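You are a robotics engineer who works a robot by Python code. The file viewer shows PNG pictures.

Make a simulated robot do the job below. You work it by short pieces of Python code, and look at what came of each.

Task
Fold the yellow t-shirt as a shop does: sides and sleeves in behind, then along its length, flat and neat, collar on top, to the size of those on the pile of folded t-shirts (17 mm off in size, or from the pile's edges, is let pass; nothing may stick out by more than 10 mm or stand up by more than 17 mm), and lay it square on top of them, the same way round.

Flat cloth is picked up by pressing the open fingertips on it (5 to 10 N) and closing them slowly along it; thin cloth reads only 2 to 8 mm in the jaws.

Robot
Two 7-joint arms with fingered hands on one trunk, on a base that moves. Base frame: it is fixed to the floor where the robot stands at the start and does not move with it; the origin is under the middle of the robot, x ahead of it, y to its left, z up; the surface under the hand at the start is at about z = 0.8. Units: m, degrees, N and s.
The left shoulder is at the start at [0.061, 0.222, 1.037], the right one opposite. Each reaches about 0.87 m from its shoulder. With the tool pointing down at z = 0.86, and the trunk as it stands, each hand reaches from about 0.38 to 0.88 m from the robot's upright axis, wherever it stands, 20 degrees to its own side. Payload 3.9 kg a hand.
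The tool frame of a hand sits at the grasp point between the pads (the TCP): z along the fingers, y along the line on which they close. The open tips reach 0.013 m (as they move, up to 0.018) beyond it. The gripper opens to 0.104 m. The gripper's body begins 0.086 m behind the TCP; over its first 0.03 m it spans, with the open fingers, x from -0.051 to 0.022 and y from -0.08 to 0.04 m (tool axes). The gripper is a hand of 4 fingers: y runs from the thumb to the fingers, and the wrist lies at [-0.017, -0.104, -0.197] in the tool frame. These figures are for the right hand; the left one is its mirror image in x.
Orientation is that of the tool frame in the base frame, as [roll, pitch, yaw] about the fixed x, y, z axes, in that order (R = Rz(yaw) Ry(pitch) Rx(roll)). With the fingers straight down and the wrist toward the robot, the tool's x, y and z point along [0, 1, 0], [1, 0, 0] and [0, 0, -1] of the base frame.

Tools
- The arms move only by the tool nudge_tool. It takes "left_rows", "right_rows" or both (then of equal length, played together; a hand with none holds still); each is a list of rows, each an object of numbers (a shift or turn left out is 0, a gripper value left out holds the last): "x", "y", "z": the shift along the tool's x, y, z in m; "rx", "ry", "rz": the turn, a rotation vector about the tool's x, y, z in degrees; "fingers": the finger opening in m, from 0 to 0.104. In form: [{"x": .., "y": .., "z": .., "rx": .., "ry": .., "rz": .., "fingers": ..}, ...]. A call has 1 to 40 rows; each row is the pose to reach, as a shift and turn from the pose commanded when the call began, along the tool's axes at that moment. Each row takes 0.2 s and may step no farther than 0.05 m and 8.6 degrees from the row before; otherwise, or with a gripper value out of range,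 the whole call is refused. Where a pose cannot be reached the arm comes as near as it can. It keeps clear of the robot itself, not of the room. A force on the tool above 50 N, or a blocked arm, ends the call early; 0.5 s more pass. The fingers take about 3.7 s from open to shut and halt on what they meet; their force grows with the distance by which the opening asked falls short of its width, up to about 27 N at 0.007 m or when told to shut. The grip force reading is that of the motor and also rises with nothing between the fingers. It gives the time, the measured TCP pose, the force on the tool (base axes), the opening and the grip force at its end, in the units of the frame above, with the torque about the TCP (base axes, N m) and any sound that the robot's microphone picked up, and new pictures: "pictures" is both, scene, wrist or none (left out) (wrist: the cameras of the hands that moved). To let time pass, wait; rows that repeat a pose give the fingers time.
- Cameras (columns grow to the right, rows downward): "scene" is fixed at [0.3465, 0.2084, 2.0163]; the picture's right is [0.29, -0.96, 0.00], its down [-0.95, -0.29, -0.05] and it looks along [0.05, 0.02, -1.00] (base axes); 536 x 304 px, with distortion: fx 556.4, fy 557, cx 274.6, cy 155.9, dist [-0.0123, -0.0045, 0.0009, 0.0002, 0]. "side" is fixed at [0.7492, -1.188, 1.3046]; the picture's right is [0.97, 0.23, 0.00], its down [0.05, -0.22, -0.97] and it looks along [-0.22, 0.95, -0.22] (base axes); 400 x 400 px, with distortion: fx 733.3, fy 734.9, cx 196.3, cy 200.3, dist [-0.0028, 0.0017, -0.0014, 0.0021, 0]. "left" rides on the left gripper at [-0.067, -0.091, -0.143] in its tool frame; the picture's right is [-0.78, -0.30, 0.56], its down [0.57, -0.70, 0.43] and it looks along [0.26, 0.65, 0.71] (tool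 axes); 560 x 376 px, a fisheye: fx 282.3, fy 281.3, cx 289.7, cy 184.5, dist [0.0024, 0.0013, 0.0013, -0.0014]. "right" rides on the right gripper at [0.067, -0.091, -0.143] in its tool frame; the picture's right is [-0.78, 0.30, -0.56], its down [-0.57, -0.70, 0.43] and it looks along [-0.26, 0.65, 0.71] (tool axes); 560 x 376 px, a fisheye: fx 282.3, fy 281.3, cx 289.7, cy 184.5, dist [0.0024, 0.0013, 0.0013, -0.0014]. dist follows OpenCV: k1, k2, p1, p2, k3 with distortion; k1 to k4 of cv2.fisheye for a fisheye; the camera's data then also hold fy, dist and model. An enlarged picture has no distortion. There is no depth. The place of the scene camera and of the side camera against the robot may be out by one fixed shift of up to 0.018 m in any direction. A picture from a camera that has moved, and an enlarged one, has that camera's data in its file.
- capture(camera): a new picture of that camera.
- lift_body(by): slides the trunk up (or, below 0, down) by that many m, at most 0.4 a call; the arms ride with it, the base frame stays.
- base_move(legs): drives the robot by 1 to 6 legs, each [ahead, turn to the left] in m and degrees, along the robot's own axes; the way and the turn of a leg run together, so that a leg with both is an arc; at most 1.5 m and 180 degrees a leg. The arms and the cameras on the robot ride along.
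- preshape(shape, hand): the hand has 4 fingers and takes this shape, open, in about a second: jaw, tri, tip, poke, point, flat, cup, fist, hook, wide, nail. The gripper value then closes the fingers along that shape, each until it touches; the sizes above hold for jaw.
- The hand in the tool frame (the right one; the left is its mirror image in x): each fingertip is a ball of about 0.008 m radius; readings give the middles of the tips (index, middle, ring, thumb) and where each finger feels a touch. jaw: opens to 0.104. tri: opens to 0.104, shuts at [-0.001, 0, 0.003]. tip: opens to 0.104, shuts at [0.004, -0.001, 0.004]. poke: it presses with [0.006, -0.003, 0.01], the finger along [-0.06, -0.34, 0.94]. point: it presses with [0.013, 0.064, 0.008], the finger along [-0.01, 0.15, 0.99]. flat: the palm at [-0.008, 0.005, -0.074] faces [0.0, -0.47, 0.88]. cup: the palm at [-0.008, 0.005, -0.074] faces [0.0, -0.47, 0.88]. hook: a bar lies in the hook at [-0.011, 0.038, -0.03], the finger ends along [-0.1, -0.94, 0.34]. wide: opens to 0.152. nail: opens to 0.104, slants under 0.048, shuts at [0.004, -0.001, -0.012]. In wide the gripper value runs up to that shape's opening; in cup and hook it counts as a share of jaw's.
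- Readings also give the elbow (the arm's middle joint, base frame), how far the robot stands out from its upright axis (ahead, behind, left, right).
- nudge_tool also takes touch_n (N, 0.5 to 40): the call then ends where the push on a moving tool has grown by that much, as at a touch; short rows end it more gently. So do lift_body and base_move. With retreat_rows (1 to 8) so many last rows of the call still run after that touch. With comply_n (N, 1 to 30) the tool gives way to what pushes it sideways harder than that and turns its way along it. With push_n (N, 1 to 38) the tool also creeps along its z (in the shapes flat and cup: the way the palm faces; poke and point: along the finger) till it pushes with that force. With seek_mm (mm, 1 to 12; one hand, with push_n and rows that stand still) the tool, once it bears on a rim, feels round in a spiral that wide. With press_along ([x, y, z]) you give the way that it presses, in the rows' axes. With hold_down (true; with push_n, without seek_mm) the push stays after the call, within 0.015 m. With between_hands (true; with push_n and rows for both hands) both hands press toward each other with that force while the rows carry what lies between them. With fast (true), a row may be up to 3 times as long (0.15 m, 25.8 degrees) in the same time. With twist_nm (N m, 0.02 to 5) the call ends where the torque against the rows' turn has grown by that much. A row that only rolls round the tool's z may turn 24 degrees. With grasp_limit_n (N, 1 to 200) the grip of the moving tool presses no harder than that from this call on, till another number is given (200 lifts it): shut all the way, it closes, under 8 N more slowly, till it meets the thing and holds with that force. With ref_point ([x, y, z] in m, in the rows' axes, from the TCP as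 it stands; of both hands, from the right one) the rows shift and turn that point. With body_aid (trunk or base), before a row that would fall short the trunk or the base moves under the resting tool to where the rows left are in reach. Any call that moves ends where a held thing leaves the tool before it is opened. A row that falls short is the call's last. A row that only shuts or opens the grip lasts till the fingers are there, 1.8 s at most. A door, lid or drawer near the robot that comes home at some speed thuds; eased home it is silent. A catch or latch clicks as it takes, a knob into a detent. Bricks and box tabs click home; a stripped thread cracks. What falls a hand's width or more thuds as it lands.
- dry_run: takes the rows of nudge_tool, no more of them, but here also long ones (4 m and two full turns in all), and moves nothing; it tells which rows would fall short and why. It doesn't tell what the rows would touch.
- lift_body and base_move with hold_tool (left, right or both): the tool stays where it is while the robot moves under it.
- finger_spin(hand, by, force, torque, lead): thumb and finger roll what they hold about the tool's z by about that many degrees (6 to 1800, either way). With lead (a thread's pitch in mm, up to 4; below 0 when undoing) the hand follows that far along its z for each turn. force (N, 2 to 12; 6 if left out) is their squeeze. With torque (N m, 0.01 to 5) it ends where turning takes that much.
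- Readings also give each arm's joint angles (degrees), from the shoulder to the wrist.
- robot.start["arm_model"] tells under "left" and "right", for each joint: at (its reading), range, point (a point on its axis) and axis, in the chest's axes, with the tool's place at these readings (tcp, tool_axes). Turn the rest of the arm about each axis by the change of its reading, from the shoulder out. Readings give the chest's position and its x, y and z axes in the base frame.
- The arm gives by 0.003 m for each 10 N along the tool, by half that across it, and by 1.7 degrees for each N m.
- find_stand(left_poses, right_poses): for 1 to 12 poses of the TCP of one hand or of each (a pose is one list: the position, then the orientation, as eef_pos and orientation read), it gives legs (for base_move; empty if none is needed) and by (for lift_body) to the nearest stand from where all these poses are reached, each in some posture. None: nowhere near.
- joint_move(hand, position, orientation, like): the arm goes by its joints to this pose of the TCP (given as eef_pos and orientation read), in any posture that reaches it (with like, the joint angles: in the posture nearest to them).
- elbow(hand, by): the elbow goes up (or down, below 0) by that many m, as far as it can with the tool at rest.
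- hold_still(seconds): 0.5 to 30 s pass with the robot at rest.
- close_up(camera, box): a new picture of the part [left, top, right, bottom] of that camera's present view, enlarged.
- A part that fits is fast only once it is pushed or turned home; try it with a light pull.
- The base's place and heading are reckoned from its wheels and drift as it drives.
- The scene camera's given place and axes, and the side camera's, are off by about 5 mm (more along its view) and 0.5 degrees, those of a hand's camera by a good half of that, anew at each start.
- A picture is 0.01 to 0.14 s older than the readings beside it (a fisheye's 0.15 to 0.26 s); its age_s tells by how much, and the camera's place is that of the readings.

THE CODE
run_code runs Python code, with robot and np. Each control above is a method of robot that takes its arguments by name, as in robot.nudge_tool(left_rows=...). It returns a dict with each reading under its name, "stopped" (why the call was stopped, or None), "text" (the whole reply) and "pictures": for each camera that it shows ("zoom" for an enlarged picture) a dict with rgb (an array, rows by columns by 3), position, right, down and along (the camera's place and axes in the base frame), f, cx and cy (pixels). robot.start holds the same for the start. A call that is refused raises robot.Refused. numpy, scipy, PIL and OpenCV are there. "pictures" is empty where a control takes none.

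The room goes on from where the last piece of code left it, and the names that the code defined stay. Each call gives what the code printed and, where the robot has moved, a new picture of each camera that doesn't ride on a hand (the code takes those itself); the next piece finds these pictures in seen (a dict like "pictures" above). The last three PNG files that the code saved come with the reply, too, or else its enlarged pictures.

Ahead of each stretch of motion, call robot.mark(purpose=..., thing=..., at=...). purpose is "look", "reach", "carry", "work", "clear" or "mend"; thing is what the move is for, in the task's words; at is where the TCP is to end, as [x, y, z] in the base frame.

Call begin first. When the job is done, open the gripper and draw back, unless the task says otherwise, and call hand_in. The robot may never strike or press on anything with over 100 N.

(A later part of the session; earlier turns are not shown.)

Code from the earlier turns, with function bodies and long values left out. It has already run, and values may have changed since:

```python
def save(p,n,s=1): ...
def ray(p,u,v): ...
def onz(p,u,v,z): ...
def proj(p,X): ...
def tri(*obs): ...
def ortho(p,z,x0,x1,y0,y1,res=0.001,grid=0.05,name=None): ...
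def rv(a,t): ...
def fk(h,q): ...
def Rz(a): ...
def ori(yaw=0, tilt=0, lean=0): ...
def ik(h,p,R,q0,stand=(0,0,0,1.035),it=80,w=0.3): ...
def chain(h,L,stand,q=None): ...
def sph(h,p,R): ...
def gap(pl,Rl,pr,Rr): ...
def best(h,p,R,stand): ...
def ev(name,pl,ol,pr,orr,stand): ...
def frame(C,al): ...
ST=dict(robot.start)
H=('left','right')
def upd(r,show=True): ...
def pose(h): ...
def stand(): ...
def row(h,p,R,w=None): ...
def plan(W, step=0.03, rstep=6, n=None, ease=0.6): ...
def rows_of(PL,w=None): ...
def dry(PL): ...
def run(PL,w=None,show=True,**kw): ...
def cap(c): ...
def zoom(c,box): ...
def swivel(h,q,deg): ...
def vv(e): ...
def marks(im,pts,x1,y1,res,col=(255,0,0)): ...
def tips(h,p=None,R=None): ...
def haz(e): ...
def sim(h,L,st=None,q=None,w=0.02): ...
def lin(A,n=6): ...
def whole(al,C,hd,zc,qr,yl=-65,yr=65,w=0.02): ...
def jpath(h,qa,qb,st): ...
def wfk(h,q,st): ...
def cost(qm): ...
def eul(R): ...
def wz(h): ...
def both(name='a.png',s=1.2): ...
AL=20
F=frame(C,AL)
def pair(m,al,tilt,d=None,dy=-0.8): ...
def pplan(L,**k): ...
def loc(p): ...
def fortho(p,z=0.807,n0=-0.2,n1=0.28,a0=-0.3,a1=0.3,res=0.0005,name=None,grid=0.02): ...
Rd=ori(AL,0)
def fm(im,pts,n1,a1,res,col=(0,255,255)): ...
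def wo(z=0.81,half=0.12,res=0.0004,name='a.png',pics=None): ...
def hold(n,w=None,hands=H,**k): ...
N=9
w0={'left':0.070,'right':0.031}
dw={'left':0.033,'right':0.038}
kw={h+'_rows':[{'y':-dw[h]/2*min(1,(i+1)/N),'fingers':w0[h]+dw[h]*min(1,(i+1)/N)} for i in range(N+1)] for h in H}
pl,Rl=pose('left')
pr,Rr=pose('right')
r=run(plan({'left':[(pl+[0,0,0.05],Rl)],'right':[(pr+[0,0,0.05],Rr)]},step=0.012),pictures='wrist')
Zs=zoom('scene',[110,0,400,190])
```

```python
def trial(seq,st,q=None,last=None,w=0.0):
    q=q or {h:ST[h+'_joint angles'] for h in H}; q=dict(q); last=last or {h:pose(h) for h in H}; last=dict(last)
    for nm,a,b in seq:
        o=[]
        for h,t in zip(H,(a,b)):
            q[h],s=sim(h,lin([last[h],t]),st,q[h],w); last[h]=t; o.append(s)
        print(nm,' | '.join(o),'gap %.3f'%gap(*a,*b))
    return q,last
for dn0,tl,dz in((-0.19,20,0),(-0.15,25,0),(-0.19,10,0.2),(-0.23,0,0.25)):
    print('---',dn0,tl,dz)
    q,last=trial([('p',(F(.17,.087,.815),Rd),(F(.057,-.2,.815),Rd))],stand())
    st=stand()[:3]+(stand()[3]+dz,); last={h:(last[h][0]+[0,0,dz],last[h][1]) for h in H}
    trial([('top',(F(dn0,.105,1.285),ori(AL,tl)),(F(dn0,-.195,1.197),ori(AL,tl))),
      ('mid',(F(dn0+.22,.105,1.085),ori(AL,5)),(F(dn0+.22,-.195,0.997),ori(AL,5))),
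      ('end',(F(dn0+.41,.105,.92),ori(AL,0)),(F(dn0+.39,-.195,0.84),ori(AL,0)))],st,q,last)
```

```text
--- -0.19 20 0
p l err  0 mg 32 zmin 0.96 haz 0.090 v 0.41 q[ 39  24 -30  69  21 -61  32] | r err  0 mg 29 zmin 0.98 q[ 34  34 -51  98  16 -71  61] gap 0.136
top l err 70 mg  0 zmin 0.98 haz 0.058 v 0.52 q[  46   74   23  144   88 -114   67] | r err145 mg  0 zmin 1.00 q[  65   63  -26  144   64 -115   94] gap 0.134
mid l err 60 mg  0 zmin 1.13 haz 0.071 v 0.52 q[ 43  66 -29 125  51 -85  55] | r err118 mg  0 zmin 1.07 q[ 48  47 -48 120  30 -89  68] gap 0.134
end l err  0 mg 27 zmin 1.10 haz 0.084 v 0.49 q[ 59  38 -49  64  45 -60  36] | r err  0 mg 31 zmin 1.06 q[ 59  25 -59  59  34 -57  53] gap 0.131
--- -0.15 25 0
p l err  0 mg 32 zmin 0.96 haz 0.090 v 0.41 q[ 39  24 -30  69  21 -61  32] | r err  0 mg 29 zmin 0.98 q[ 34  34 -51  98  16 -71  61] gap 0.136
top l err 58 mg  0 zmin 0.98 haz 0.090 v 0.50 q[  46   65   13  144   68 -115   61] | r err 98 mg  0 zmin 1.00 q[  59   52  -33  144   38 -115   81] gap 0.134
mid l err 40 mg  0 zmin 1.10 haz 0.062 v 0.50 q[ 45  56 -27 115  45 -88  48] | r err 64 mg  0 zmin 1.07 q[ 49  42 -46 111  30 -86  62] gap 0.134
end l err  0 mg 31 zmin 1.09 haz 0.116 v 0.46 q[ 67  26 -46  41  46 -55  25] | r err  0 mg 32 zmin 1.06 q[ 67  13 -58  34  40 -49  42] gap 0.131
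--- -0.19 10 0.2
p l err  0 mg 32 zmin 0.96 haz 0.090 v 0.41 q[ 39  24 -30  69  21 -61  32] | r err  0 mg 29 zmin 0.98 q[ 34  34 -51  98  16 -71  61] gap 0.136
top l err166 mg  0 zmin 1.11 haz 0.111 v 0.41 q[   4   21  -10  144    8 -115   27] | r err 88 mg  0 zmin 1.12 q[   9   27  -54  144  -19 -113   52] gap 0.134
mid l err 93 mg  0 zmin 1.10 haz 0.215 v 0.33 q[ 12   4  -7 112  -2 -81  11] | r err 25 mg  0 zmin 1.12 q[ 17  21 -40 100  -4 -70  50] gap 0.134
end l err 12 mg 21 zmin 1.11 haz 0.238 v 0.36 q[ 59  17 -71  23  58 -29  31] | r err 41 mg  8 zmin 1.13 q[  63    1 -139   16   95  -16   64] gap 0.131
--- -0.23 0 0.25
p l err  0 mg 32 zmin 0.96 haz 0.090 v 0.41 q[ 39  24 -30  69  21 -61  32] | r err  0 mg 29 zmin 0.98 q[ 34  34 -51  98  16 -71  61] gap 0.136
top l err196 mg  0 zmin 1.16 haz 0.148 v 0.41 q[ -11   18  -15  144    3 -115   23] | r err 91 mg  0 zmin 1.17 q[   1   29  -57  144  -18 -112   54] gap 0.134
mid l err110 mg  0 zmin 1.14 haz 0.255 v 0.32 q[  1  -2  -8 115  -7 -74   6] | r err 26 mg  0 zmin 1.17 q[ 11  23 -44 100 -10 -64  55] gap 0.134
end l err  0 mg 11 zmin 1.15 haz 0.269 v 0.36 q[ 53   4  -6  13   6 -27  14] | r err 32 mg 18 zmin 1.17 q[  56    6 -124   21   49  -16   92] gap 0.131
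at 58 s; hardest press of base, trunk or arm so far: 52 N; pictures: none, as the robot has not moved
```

```python
robot.mark(purpose='mend',thing='yellow t-shirt, take the far sleeve tip and hem corner',at=[float(x) for x in F(0.056,-0.2,0.816)])
PL=plan({'left':[(F(0.09,0.115,0.868),Rd),(F(0.170,0.086,0.845),Rd)],'right':[(F(0.02,-0.187,0.866),Rd),(F(0.056,-0.2,0.845),Rd)]},step=0.02,n=11)
r=run(PL,w=0.038,pictures='wrist')
wo(0.805,half=0.09,res=0.0003,pics=r['pictures'])
```

```text
t 60.7 stopped: None | base [-0.0, 0.0022, 20.3] chest z 1.1856 out [0.79, 0.24, 0.38, 0.43]
  l [0.6149, 0.4343, 0.8453] [-180.0, 0.1, 110.0] F [-0.1, 0.2, -0.3] w 0.0367 g 0.1 
     q [39.9, 24.8, -28.7, 72.6, 21.7, -64.9, 31.2] elb [0.165, 0.3861, 1.002]
  r [0.6062, 0.1266, 0.8451] [179.9, -0.1, 110.2] F [0.3, 0.1, -0.2] w 0.0376 g 0.1 
     q [35.0, 34.8, -49.5, 101.2, 17.7, -75.1, 59.7] elb [0.3651, -0.239, 0.998]
   left joints allow a turn about the tool's z of [70.0, -80.0]
   right joints allow a turn about the tool's z of [70.0, -140.0]
   hardest press of base, trunk or arm so far 52 N
   stops so far 1
at 61 s; hardest press of base, trunk or arm so far: 52 N; pictures: scene, side, a.png
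```

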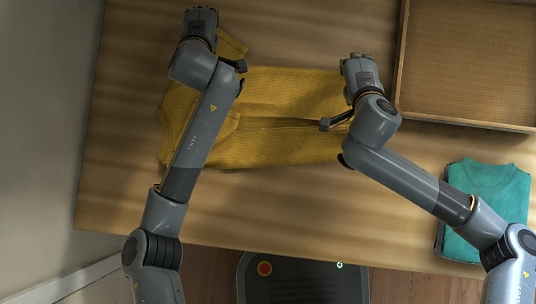

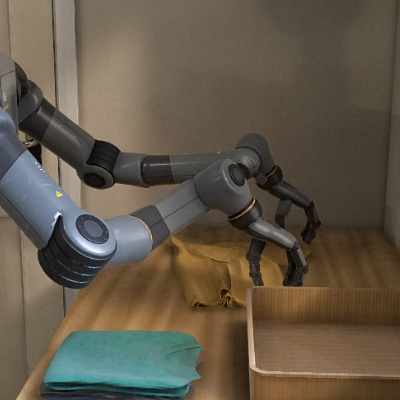

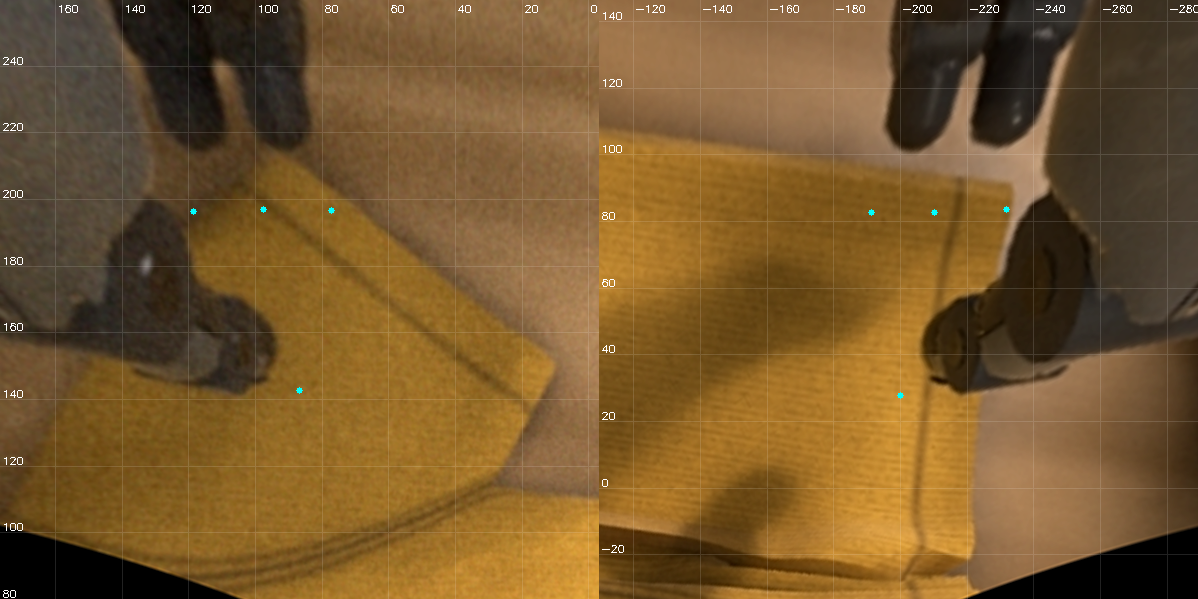

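```python
def pinch(tl,tr,w0,f=7,npress=6):
    W={h:[t] for h,t in zip(H,(tl,tr)) if t is not None}; hs=list(W)
    run(plan(W,step=0.012),show=False)
    hold(npress,hands=hs,push_n=f); print('pressed',[(ST[h+'_eef_pos'],ST[h+'_force'],ST[h+'_ft_torque'],ST[h+'_width']) for h in hs])
    n=int(np.ceil(w0/0.004)); rr=[{'fingers':float(w)} for w in np.linspace(w0,0,n+1)[1:]]+[{'fingers':0.}]
    return upd(robot.nudge_tool(**{h+'_rows':rr for h in hs},push_n=f))
r=pinch((F(0.173,0.087,0.823),Rd),(F(0.058,-0.199,0.823),Rd),0.038)
both('a.png')
save(zoom('side',[165,205,335,325]),'b.png',2.5)
```

```text
pressed [([0.6184, 0.4356, 0.8161], [0.6, 1.1, 6.4], [-0.04, -0.01, 0.0], 0.0381), ([0.607, 0.1274, 0.8162], [1.2, -0.4, 7.5], [-0.02, 0.06, 0.0], 0.0396)]
t 67.9 stopped: None | base [-0.0, 0.0022, 20.3] chest z 1.1858 out [0.78, 0.24, 0.38, 0.42]
  l [0.619, 0.4359, 0.8151] [179.4, 0.2, 110.0] F [0.8, 0.5, 7.9] w 0.0053 g 27.1 
     q [39.7, 23.1, -29.8, 67.1, 20.5, -59.3, 31.1] elb [0.167, 0.3779, 0.9978]
  r [0.6075, 0.128, 0.8156] [179.4, 0.1, 109.9] F [1.6, 1.2, 7.2] w 0.0066 g 26.5 
     q [33.6, 33.1, -51.2, 97.1, 14.5, -71.2, 60.7] elb [0.3581, -0.2339, 0.99]
   left_mean force [0.79, 0.54, 6.74]
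   right_mean force [1.27, 0.53, 6.59]
   left joints allow a turn about the tool's z of [60.0, -70.0]
   right joints allow a turn about the tool's z of [120.0, -130.0]
   hardest press of base, trunk or arm so far 52 N
   stops so far 1
at 68 s; hardest press of base, trunk or arm so far: 52 N; pictures: scene, side, a.png, b.png
```

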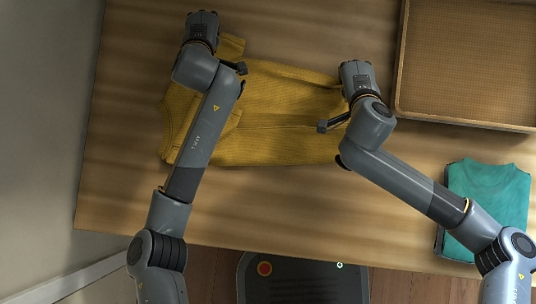

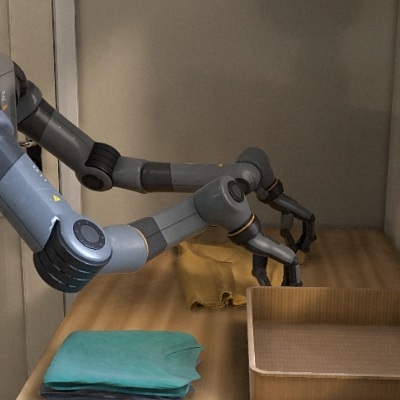

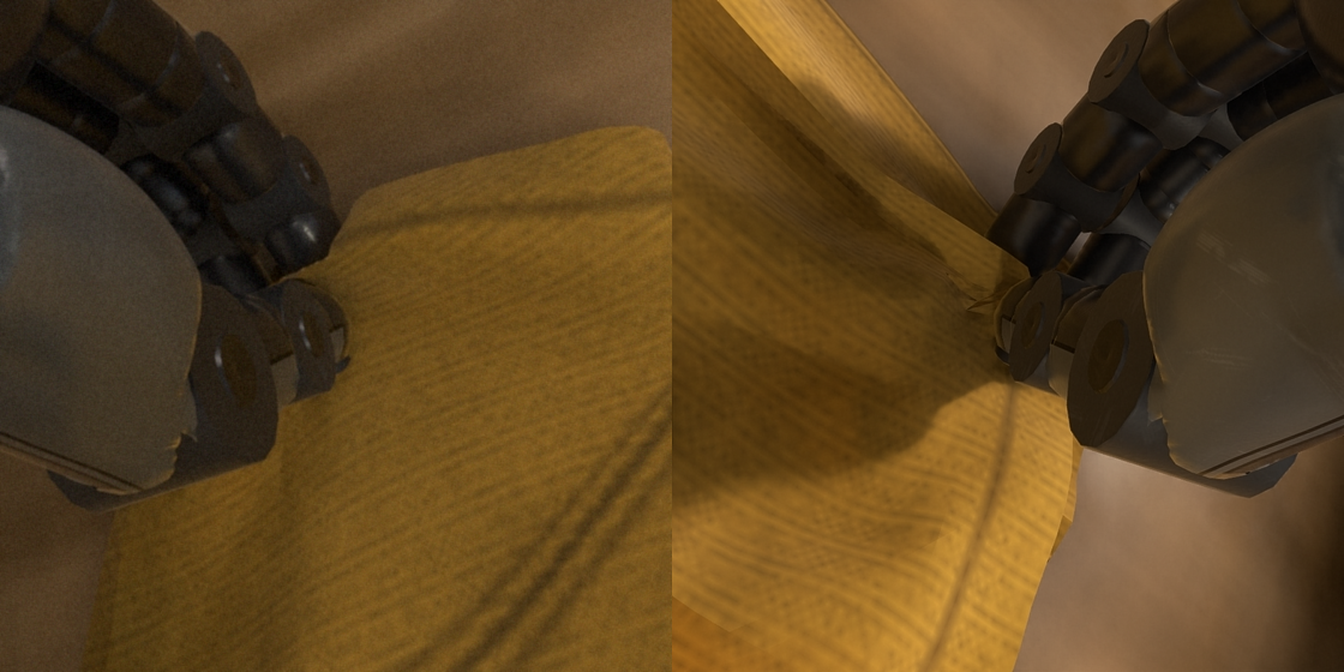

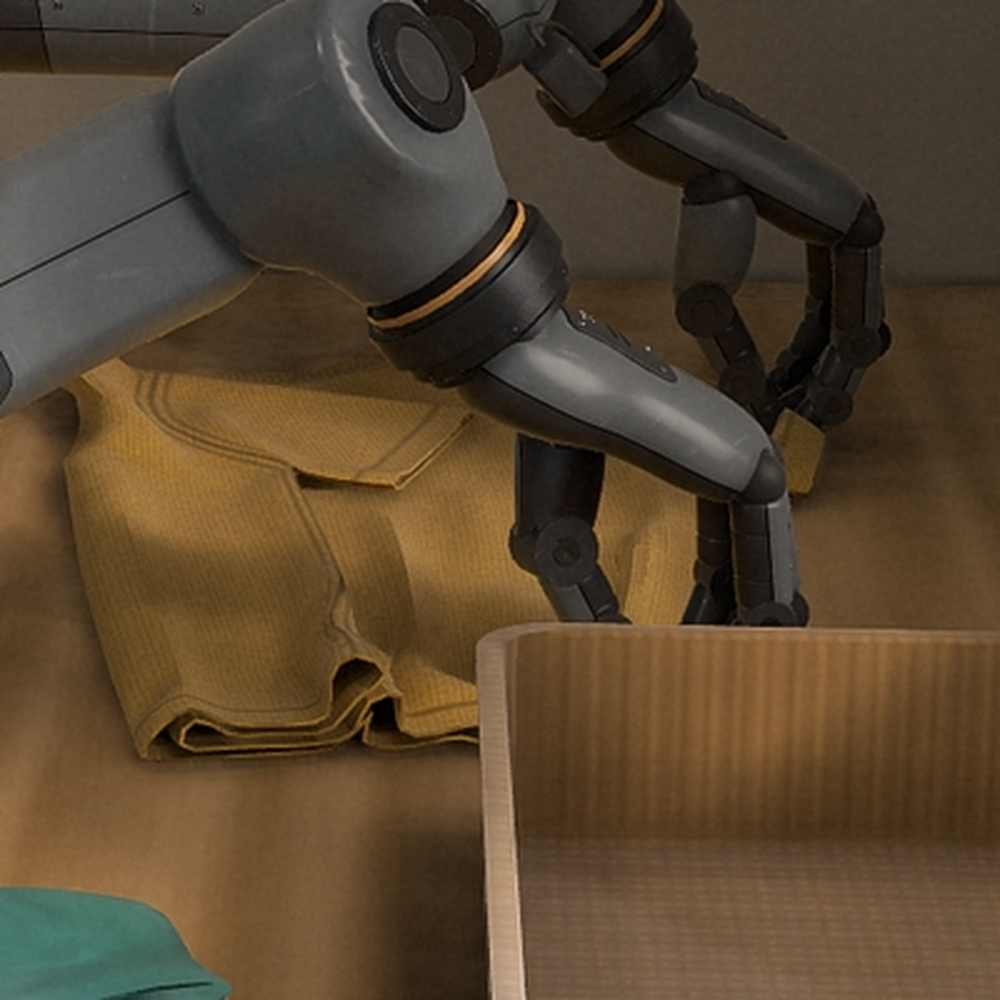

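```python
def O(t): return ori(AL,t)
PL=plan({'left':[(F(0.15,0.09,0.91),O(3)),(F(0.06,0.095,1.04),O(10)),(F(-0.015,0.097,1.135),O(20))],
         'right':[(F(0.06,-0.199,0.865),O(3)),(F(0.025,-0.199,0.965),O(10)),(F(-0.02,-0.199,1.05),O(20))]},step=0.025)
print([np.linalg.norm(a[0]-b[0]).round(3) for a,b in zip(PL['left'],PL['right'])])
for h in H: print(sim(h,PL[h],w=0.0)[1])
robot.mark(purpose='mend',thing='yellow t-shirt, hang it from its far edge to smooth it',at=[float(x) for x in PL['right'][-1][0]])
r=run(PL)
save(zoom('side',[110,70,370,330]),'b.png',2.5)
Zs=zoom('scene',[110,20,400,220]); fortho(Zs,0.809,n0=-0.28,n1=0.15,name='a.png')
```

```text
[np.float64(0.308), np.float64(0.307), np.float64(0.307), np.float64(0.307), np.float64(0.306), np.float64(0.306), np.float64(0.306), np.float64(0.305), np.float64(0.305), np.float64(0.305), np.float64(0.305), np.float64(0.305), np.float64(0.306), np.float64(0.307), np.float64(0.307), np.float64(0.307), np.float64(0.308), np.float64(0.308), np.float64(0.308)]
l err  0 mg  6 zmin 1.00 haz 0.114 v 0.41 q[  30   37  -10  138   21 -101   38]
r err  0 mg  8 zmin 0.99 q[ 35  43 -42 136   8 -95  64]
t 72.2 stopped: None | base [-0.0, 0.0022, 20.3] chest z 1.1854 out [0.58, 0.24, 0.45, 0.46]
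  l [0.4405, 0.3804, 1.1307] [160.5, -0.3, 110.3] F [-0.2, 0.2, -1.4] w 0.0029 g 27.4 
     q [29.6, 36.2, -10.6, 136.9, 20.4, -101.4, 37.9] elb [0.097, 0.434, 1.0001]
  r [0.5366, 0.1018, 1.0458] [160.8, 0.3, 109.8] F [0.2, 0.4, -0.3] w 0.0044 g 26.5 
     q [35.6, 42.2, -42.3, 134.6, 8.3, -95.3, 63.7] elb [0.3739, -0.2701, 1.0219]
   left joints allow a turn about the tool's z of [240.0, -30.0]
   right joints allow a turn about the tool's z of [30.0, -260.0]
   hardest press of base, trunk or arm so far 52 N
   stops so far 1
at 73 s; hardest press of base, trunk or arm so far: 52 N; pictures: scene, side, b.png, a.png
```

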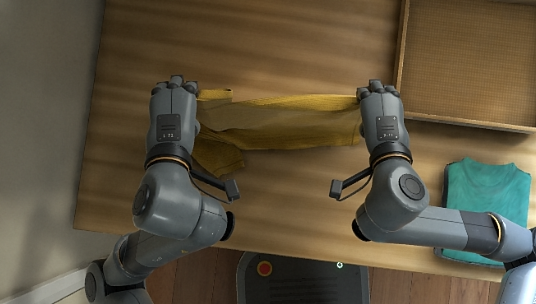

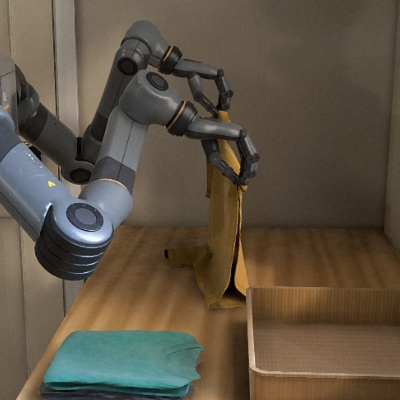

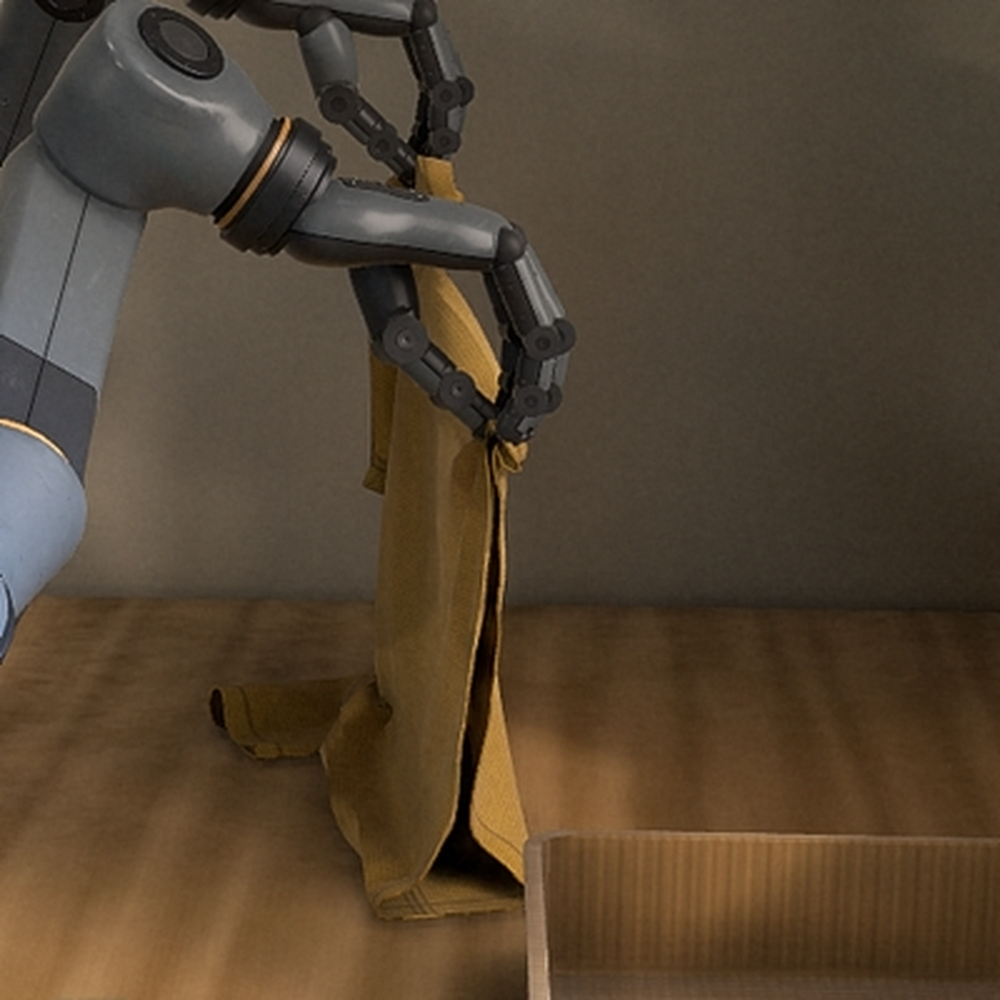

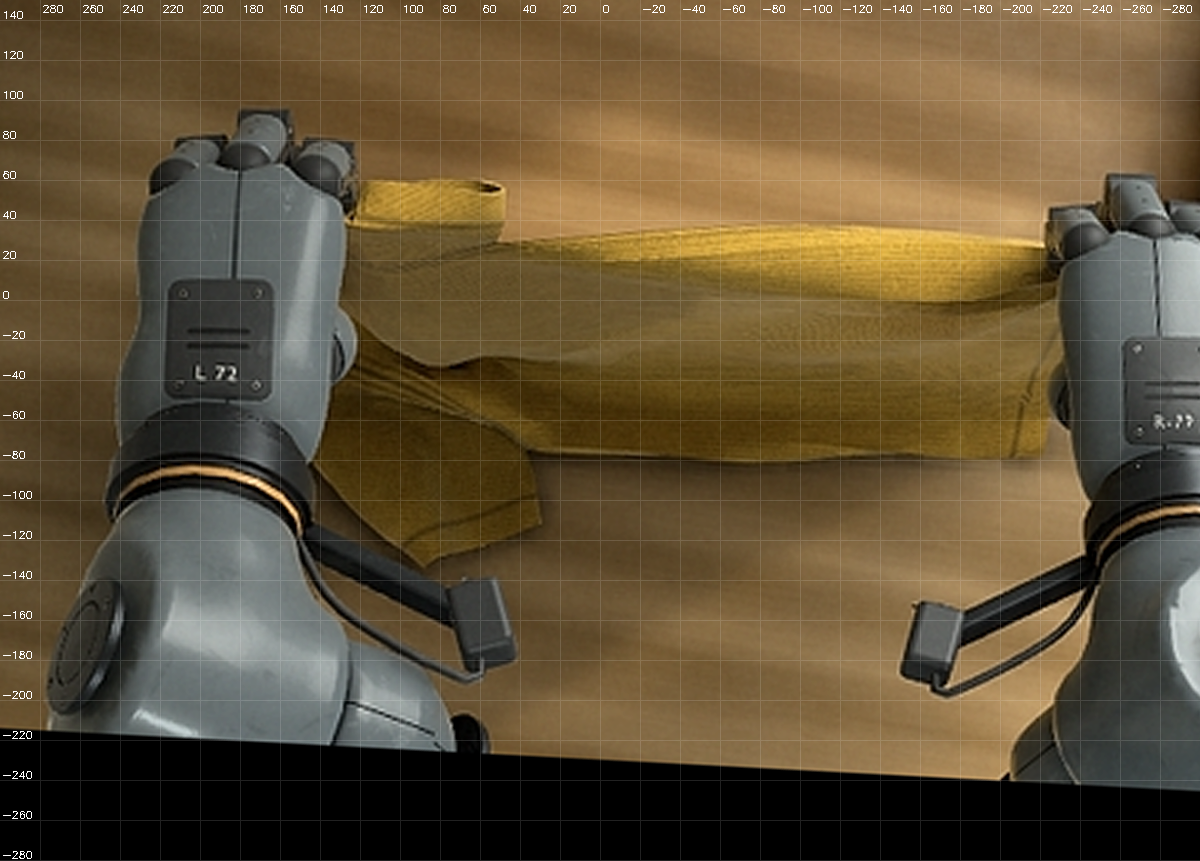

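```python
save(cap('left'),'a.png',2);save(cap('right'),'b.png',2)
save(zoom('side',[155,190,275,320]),'c.png',2.5)
```

```text
at 73 s; hardest press of base, trunk or arm so far: 52 N; pictures: a.png, b.png, c.png
```

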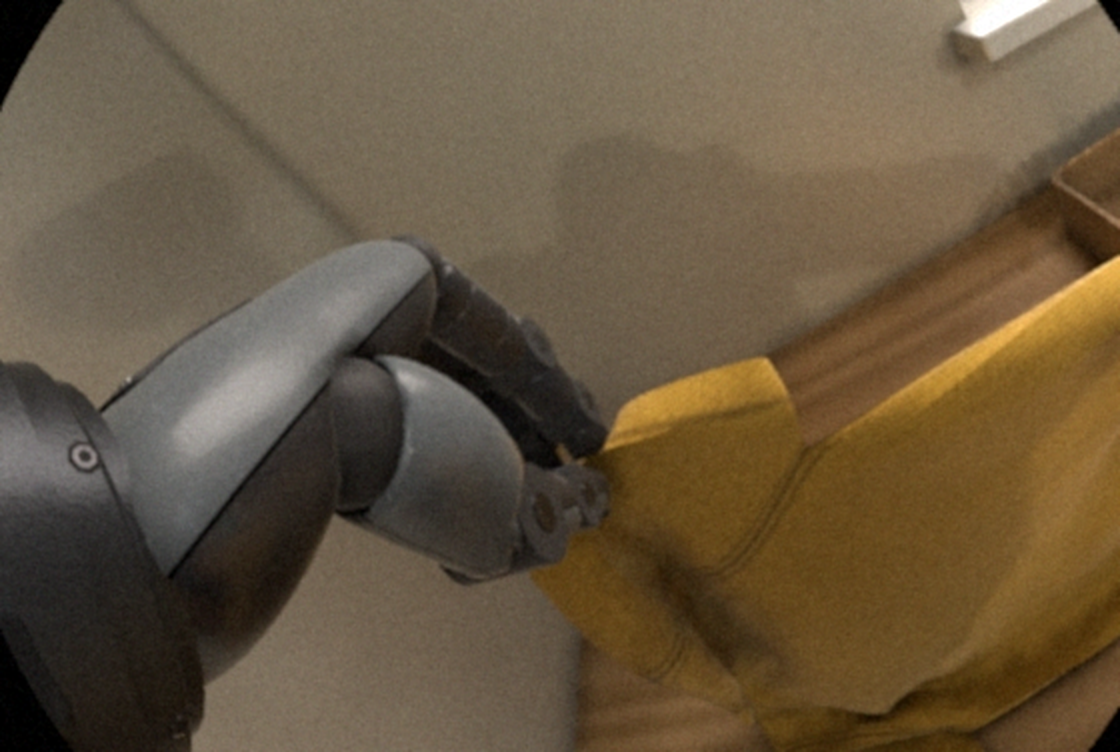

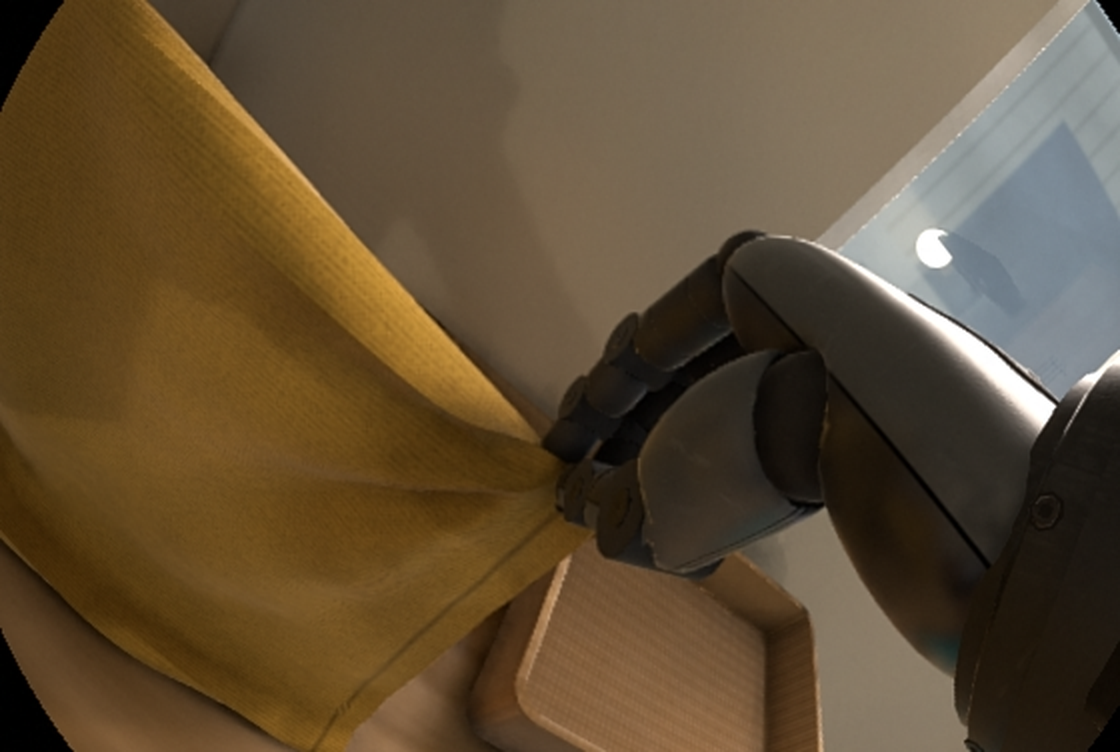

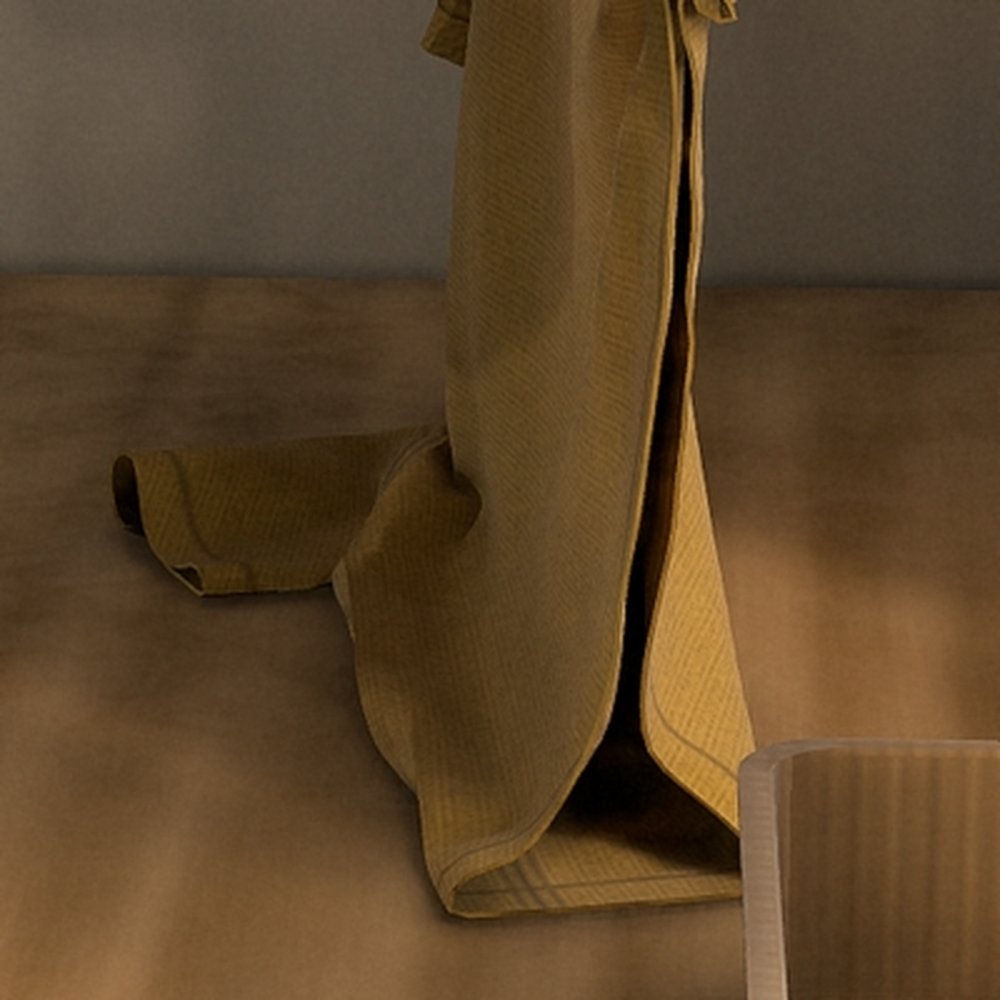

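```python
for tl in(22,30):
  trial([('top',(F(-.02,.097,1.2),O(tl)),(F(-.02,-.199,1.115),O(tl))),
      ('mid',(F(.13,.097,1.07),O(18)),(F(.13,-.199,0.985),O(18))),
      ('end',(F(.275,.097,.925),O(20)),(F(.262,-.199,0.842),O(20)))],stand())
```

```text
top l err  0 mg  6 zmin 1.01 haz 0.122 v 0.41 q[  40   37   -7  136   26 -109   38] | r err  0 mg  7 zmin 1.03 q[  43   41  -37  137   14 -102   61] gap 0.129
mid l err  0 mg 11 zmin 1.02 haz 0.142 v 0.41 q[ 38  33 -18 106  18 -80  34] | r err  0 mg 12 zmin 1.03 q[ 44  36 -44 102  11 -73  59] gap 0.129
end l err  0 mg 40 zmin 1.02 haz 0.167 v 0.39 q[ 50  22 -28  57  13 -43  33] | r err  0 mg 40 zmin 1.03 q[ 55  17 -54  44   4 -36  65] gap 0.128
top l err  0 mg  4 zmin 1.00 haz 0.119 v 0.42 q[  34   37   -8  140   19 -101   38] | r err  0 mg  5 zmin 1.02 q[ 39  44 -40 139   4 -96  64] gap 0.129
mid l err  0 mg  8 zmin 1.01 haz 0.126 v 0.42 q[ 38  33 -18 106  18 -80  34] | r err  0 mg 10 zmin 1.03 q[ 44  37 -45 102  12 -73  60] gap 0.129
end l err  0 mg 40 zmin 1.02 haz 0.167 v 0.39 q[ 50  22 -28  57  13 -43  33] | r err  0 mg 40 zmin 1.03 q[ 55  17 -54  45   4 -36  65] gap 0.128
at 73 s; hardest press of base, trunk or arm so far: 52 N; pictures: none, as the robot has not moved
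```

```python
RW=[(-.02,1.10,23),(0.0,1.092,22),(.07,1.035,20),(.14,.968,18),(.205,.897,18),(.252,.848,18)]
LW=[(-.02,1.186,23),(0.0,1.178,22),(.07,1.121,20),(.142,1.054,18),(.212,.982,18),(.268,.932,18)]
PL=plan({'left':[(F(n,.097,z),O(t)) for n,z,t in LW],'right':[(F(n,-.199,z),O(t)) for n,z,t in RW]},step=0.02)
print(len(PL['left']),max(np.linalg.norm(a[0]-b[0]) for a,b in zip(PL['left'],PL['right'])))
robot.mark(purpose='mend',thing='yellow t-shirt, lay it flat and face down',at=[float(x) for x in PL['right'][-1][0]])
r=run(PL)
save(zoom('side',[170,150,400,330]),'b.png',2.5)
Zs=zoom('scene',[110,0,400,190]); fortho(Zs,0.807,name='a.png')
```

```text
27 0.30826116277568333
t 79.2 stopped: None | base [-0.0, 0.0022, 20.3] chest z 1.1848 out [0.86, 0.24, 0.36, 0.33]
  l [0.704, 0.4768, 0.9319] [162.0, -0.1, 110.0] F [-0.4, 0.4, -0.9] w 0.0029 g 27.2 
     q [50.1, 22.6, -26.4, 59.1, 14.8, -47.6, 31.2] elb [0.2072, 0.378, 1.0392]
  r [0.7897, 0.1958, 0.8476] [161.9, 0.0, 110.2] F [0.0, -0.1, -0.1] w 0.0044 g 26.6 
     q [53.8, 17.6, -51.8, 49.4, 6.6, -40.0, 61.1] elb [0.396, -0.1168, 1.0379]
   left joints allow a turn about the tool's z of [50.0, -60.0]
   right joints allow a turn about the tool's z of [40.0, -30.0]
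   hardest press of base, trunk or arm so far 52 N
   stops so far 1
at 80 s; hardest press of base, trunk or arm so far: 52 N; pictures: scene, side, b.png, a.png
```

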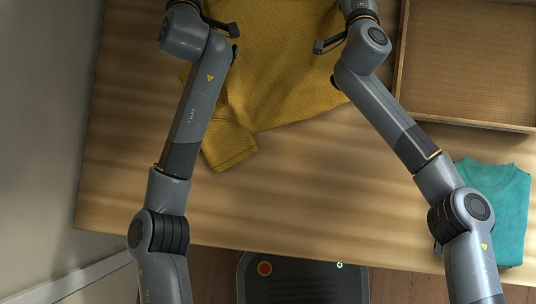

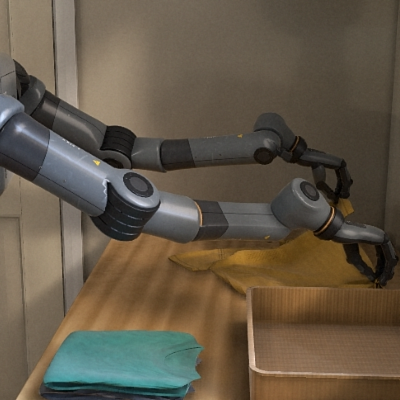

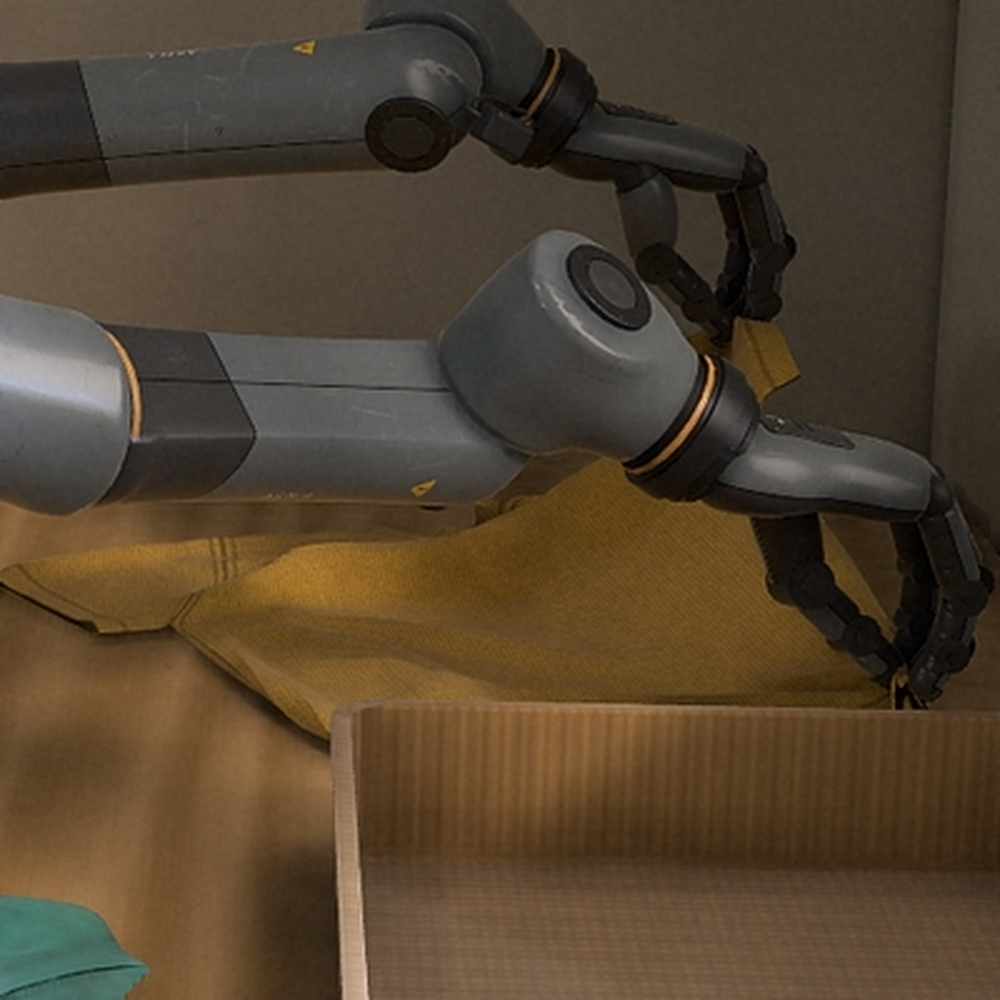

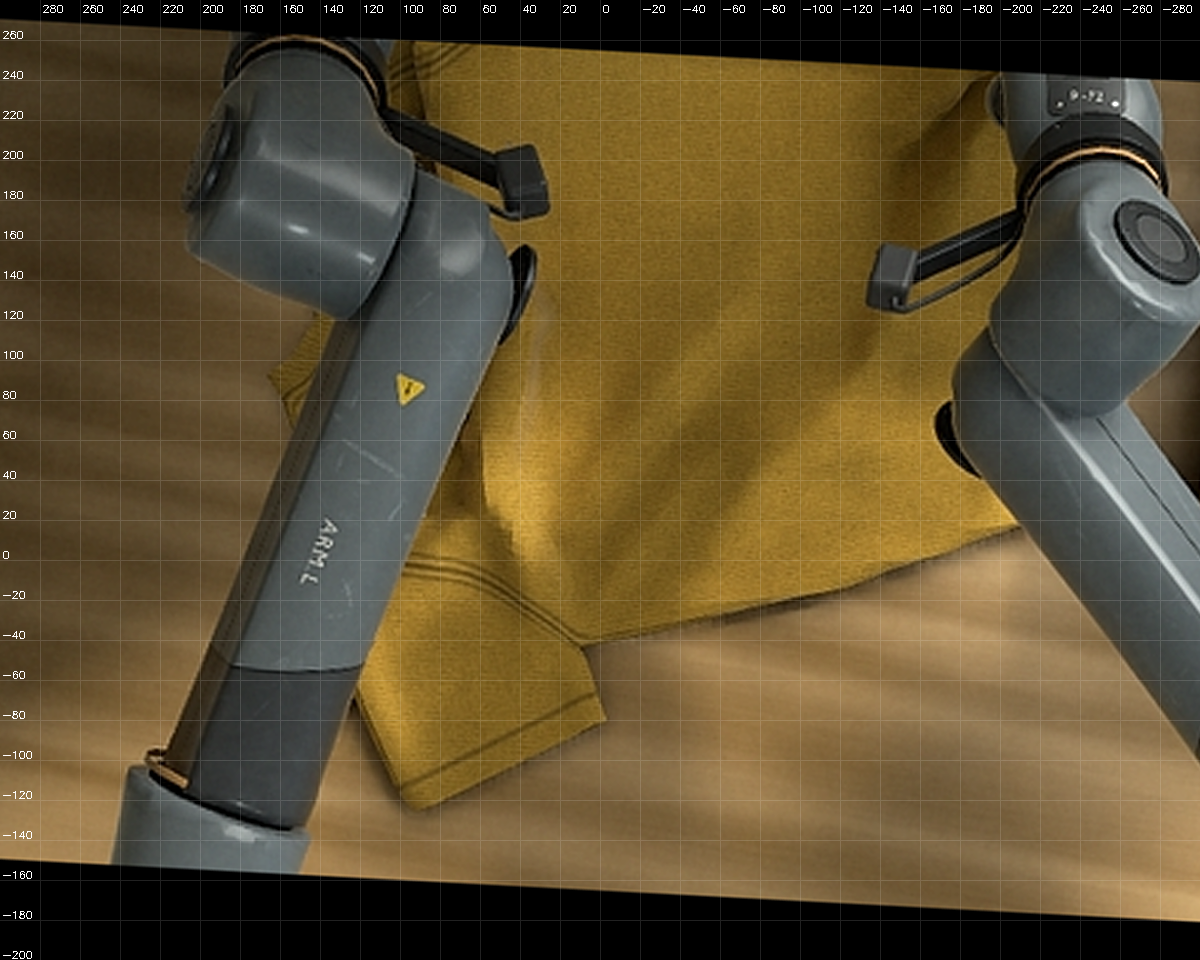

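```python
save(cap('left'),'a.png',2);save(cap('right'),'b.png',2)
save(zoom('side',[160,195,330,315]),'c.png',2.5)
```

```text
at 80 s; hardest press of base, trunk or arm so far: 52 N; pictures: a.png, b.png, c.png
```

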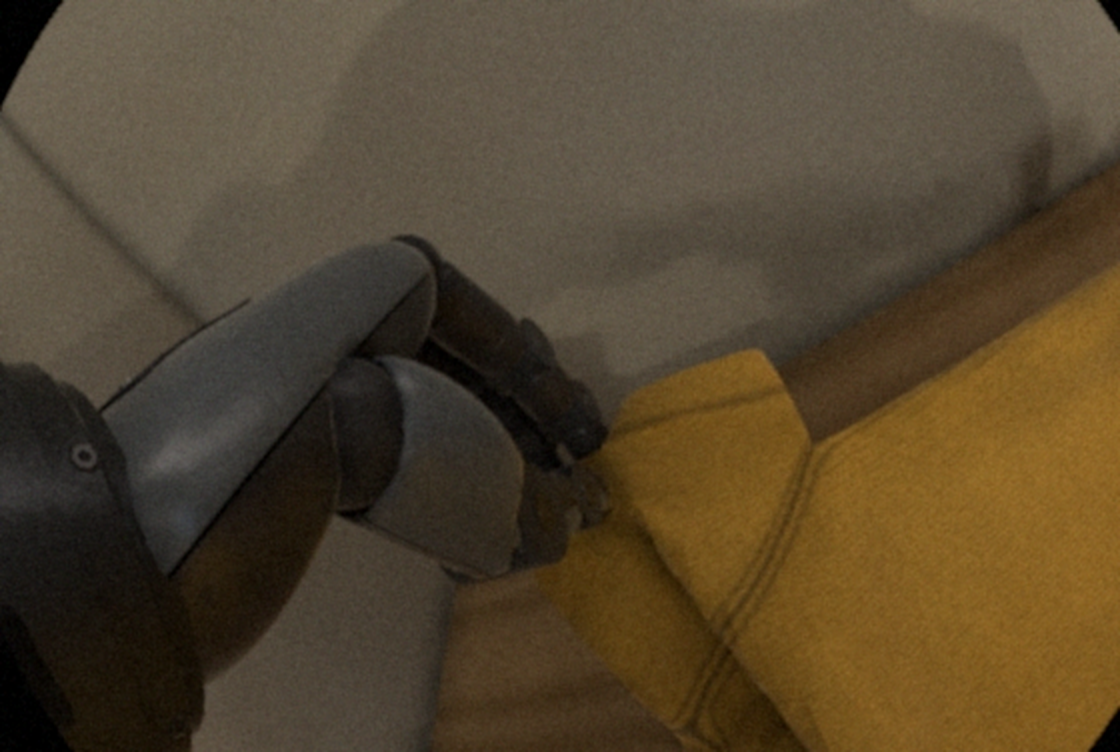

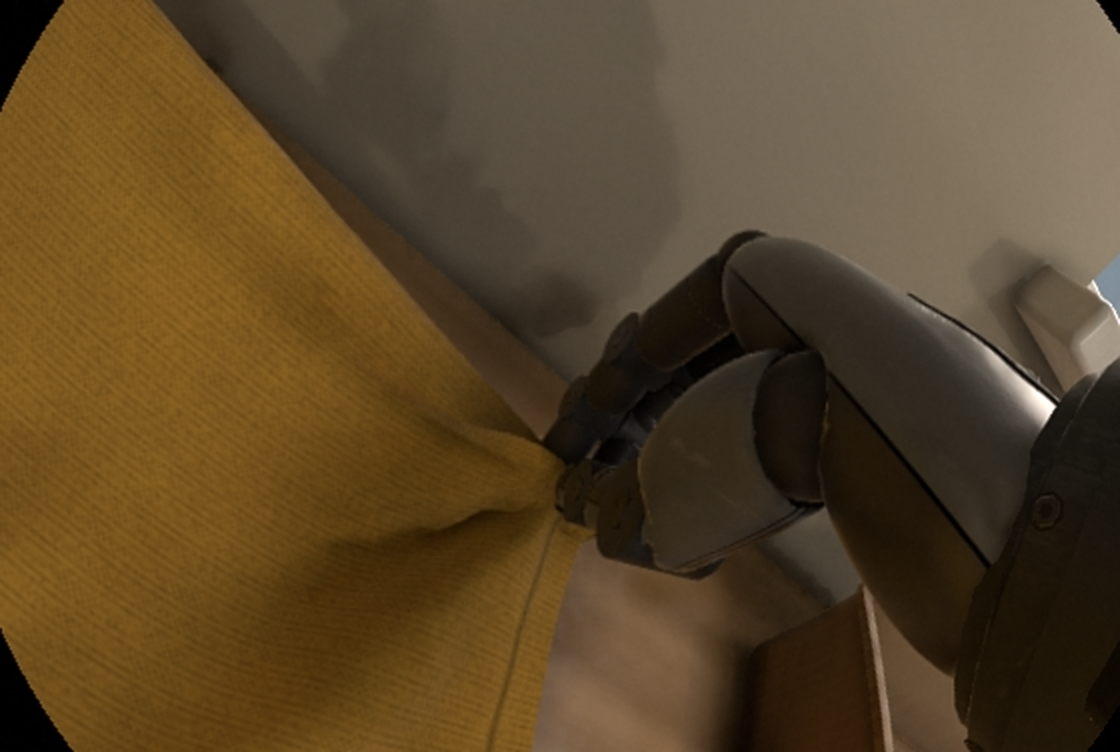

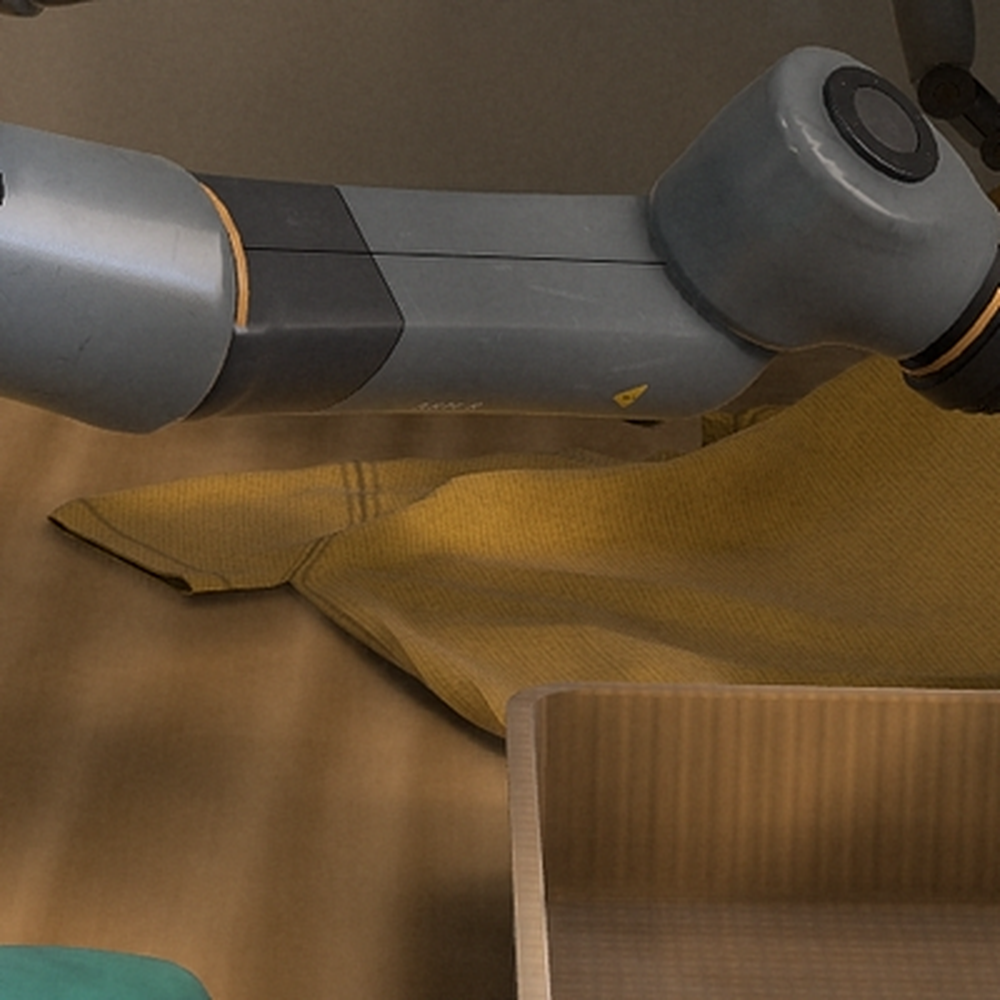

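```python
RW=[(.25,.93,20),(.27,1.08,28),(.29,1.21,36)]
LW=[(.256,1.015,20),(.27,1.166,28),(.29,1.296,36)]
PL=plan({'left':[(F(n,.101,z),O(t)) for n,z,t in LW],'right':[(F(n,-.195,z),O(t)) for n,z,t in RW]},step=0.028)
print(len(PL['left']),max(np.linalg.norm(a[0]-b[0]) for a,b in zip(PL['left'],PL['right'])))
for h in H: print(sim(h,PL[h],w=0.0)[1])
robot.mark(purpose='mend',thing='yellow t-shirt, hang it clear to lay it out anew',at=[float(x) for x in PL['right'][-1][0]])
r=run(PL)
save(zoom('side',[130,0,400,300]),'b.png',2.5)
```

```text
16 0.30826974004619884
l err  0 mg 46 zmin 1.04 haz 0.234 v 0.36 q[ 77  30 -20  60  21 -59  25]
r err  0 mg 42 zmin 1.04 q[ 75  28 -42  64  15 -56  51]
t 83.3 stopped: None | base [-0.0, 0.0022, 20.3] chest z 1.1852 out [0.88, 0.24, 0.36, 0.35]
  l [0.7234, 0.4902, 1.296] [144.2, 0.3, 109.8] F [-0.2, 0.7, -1.9] w 0.0029 g 27.0 
     q [77.5, 29.9, -19.6, 59.3, 21.8, -58.7, 24.7] elb [0.254, 0.392, 1.1839]
  r [0.8253, 0.2097, 1.2102] [144.2, -0.1, 110.0] F [0.0, 0.6, -0.2] w 0.0044 g 27.2 
     q [75.3, 27.7, -42.0, 63.7, 15.2, -55.6, 50.8] elb [0.443, -0.119, 1.161]
   left joints allow a turn about the tool's z of [50.0, -60.0]
   right joints allow a turn about the tool's z of [60.0, -70.0]
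   hardest press of base, trunk or arm so far 52 N
   stops so far 1
at 83 s; hardest press of base, trunk or arm so far: 52 N; pictures: scene, side, b.png
```

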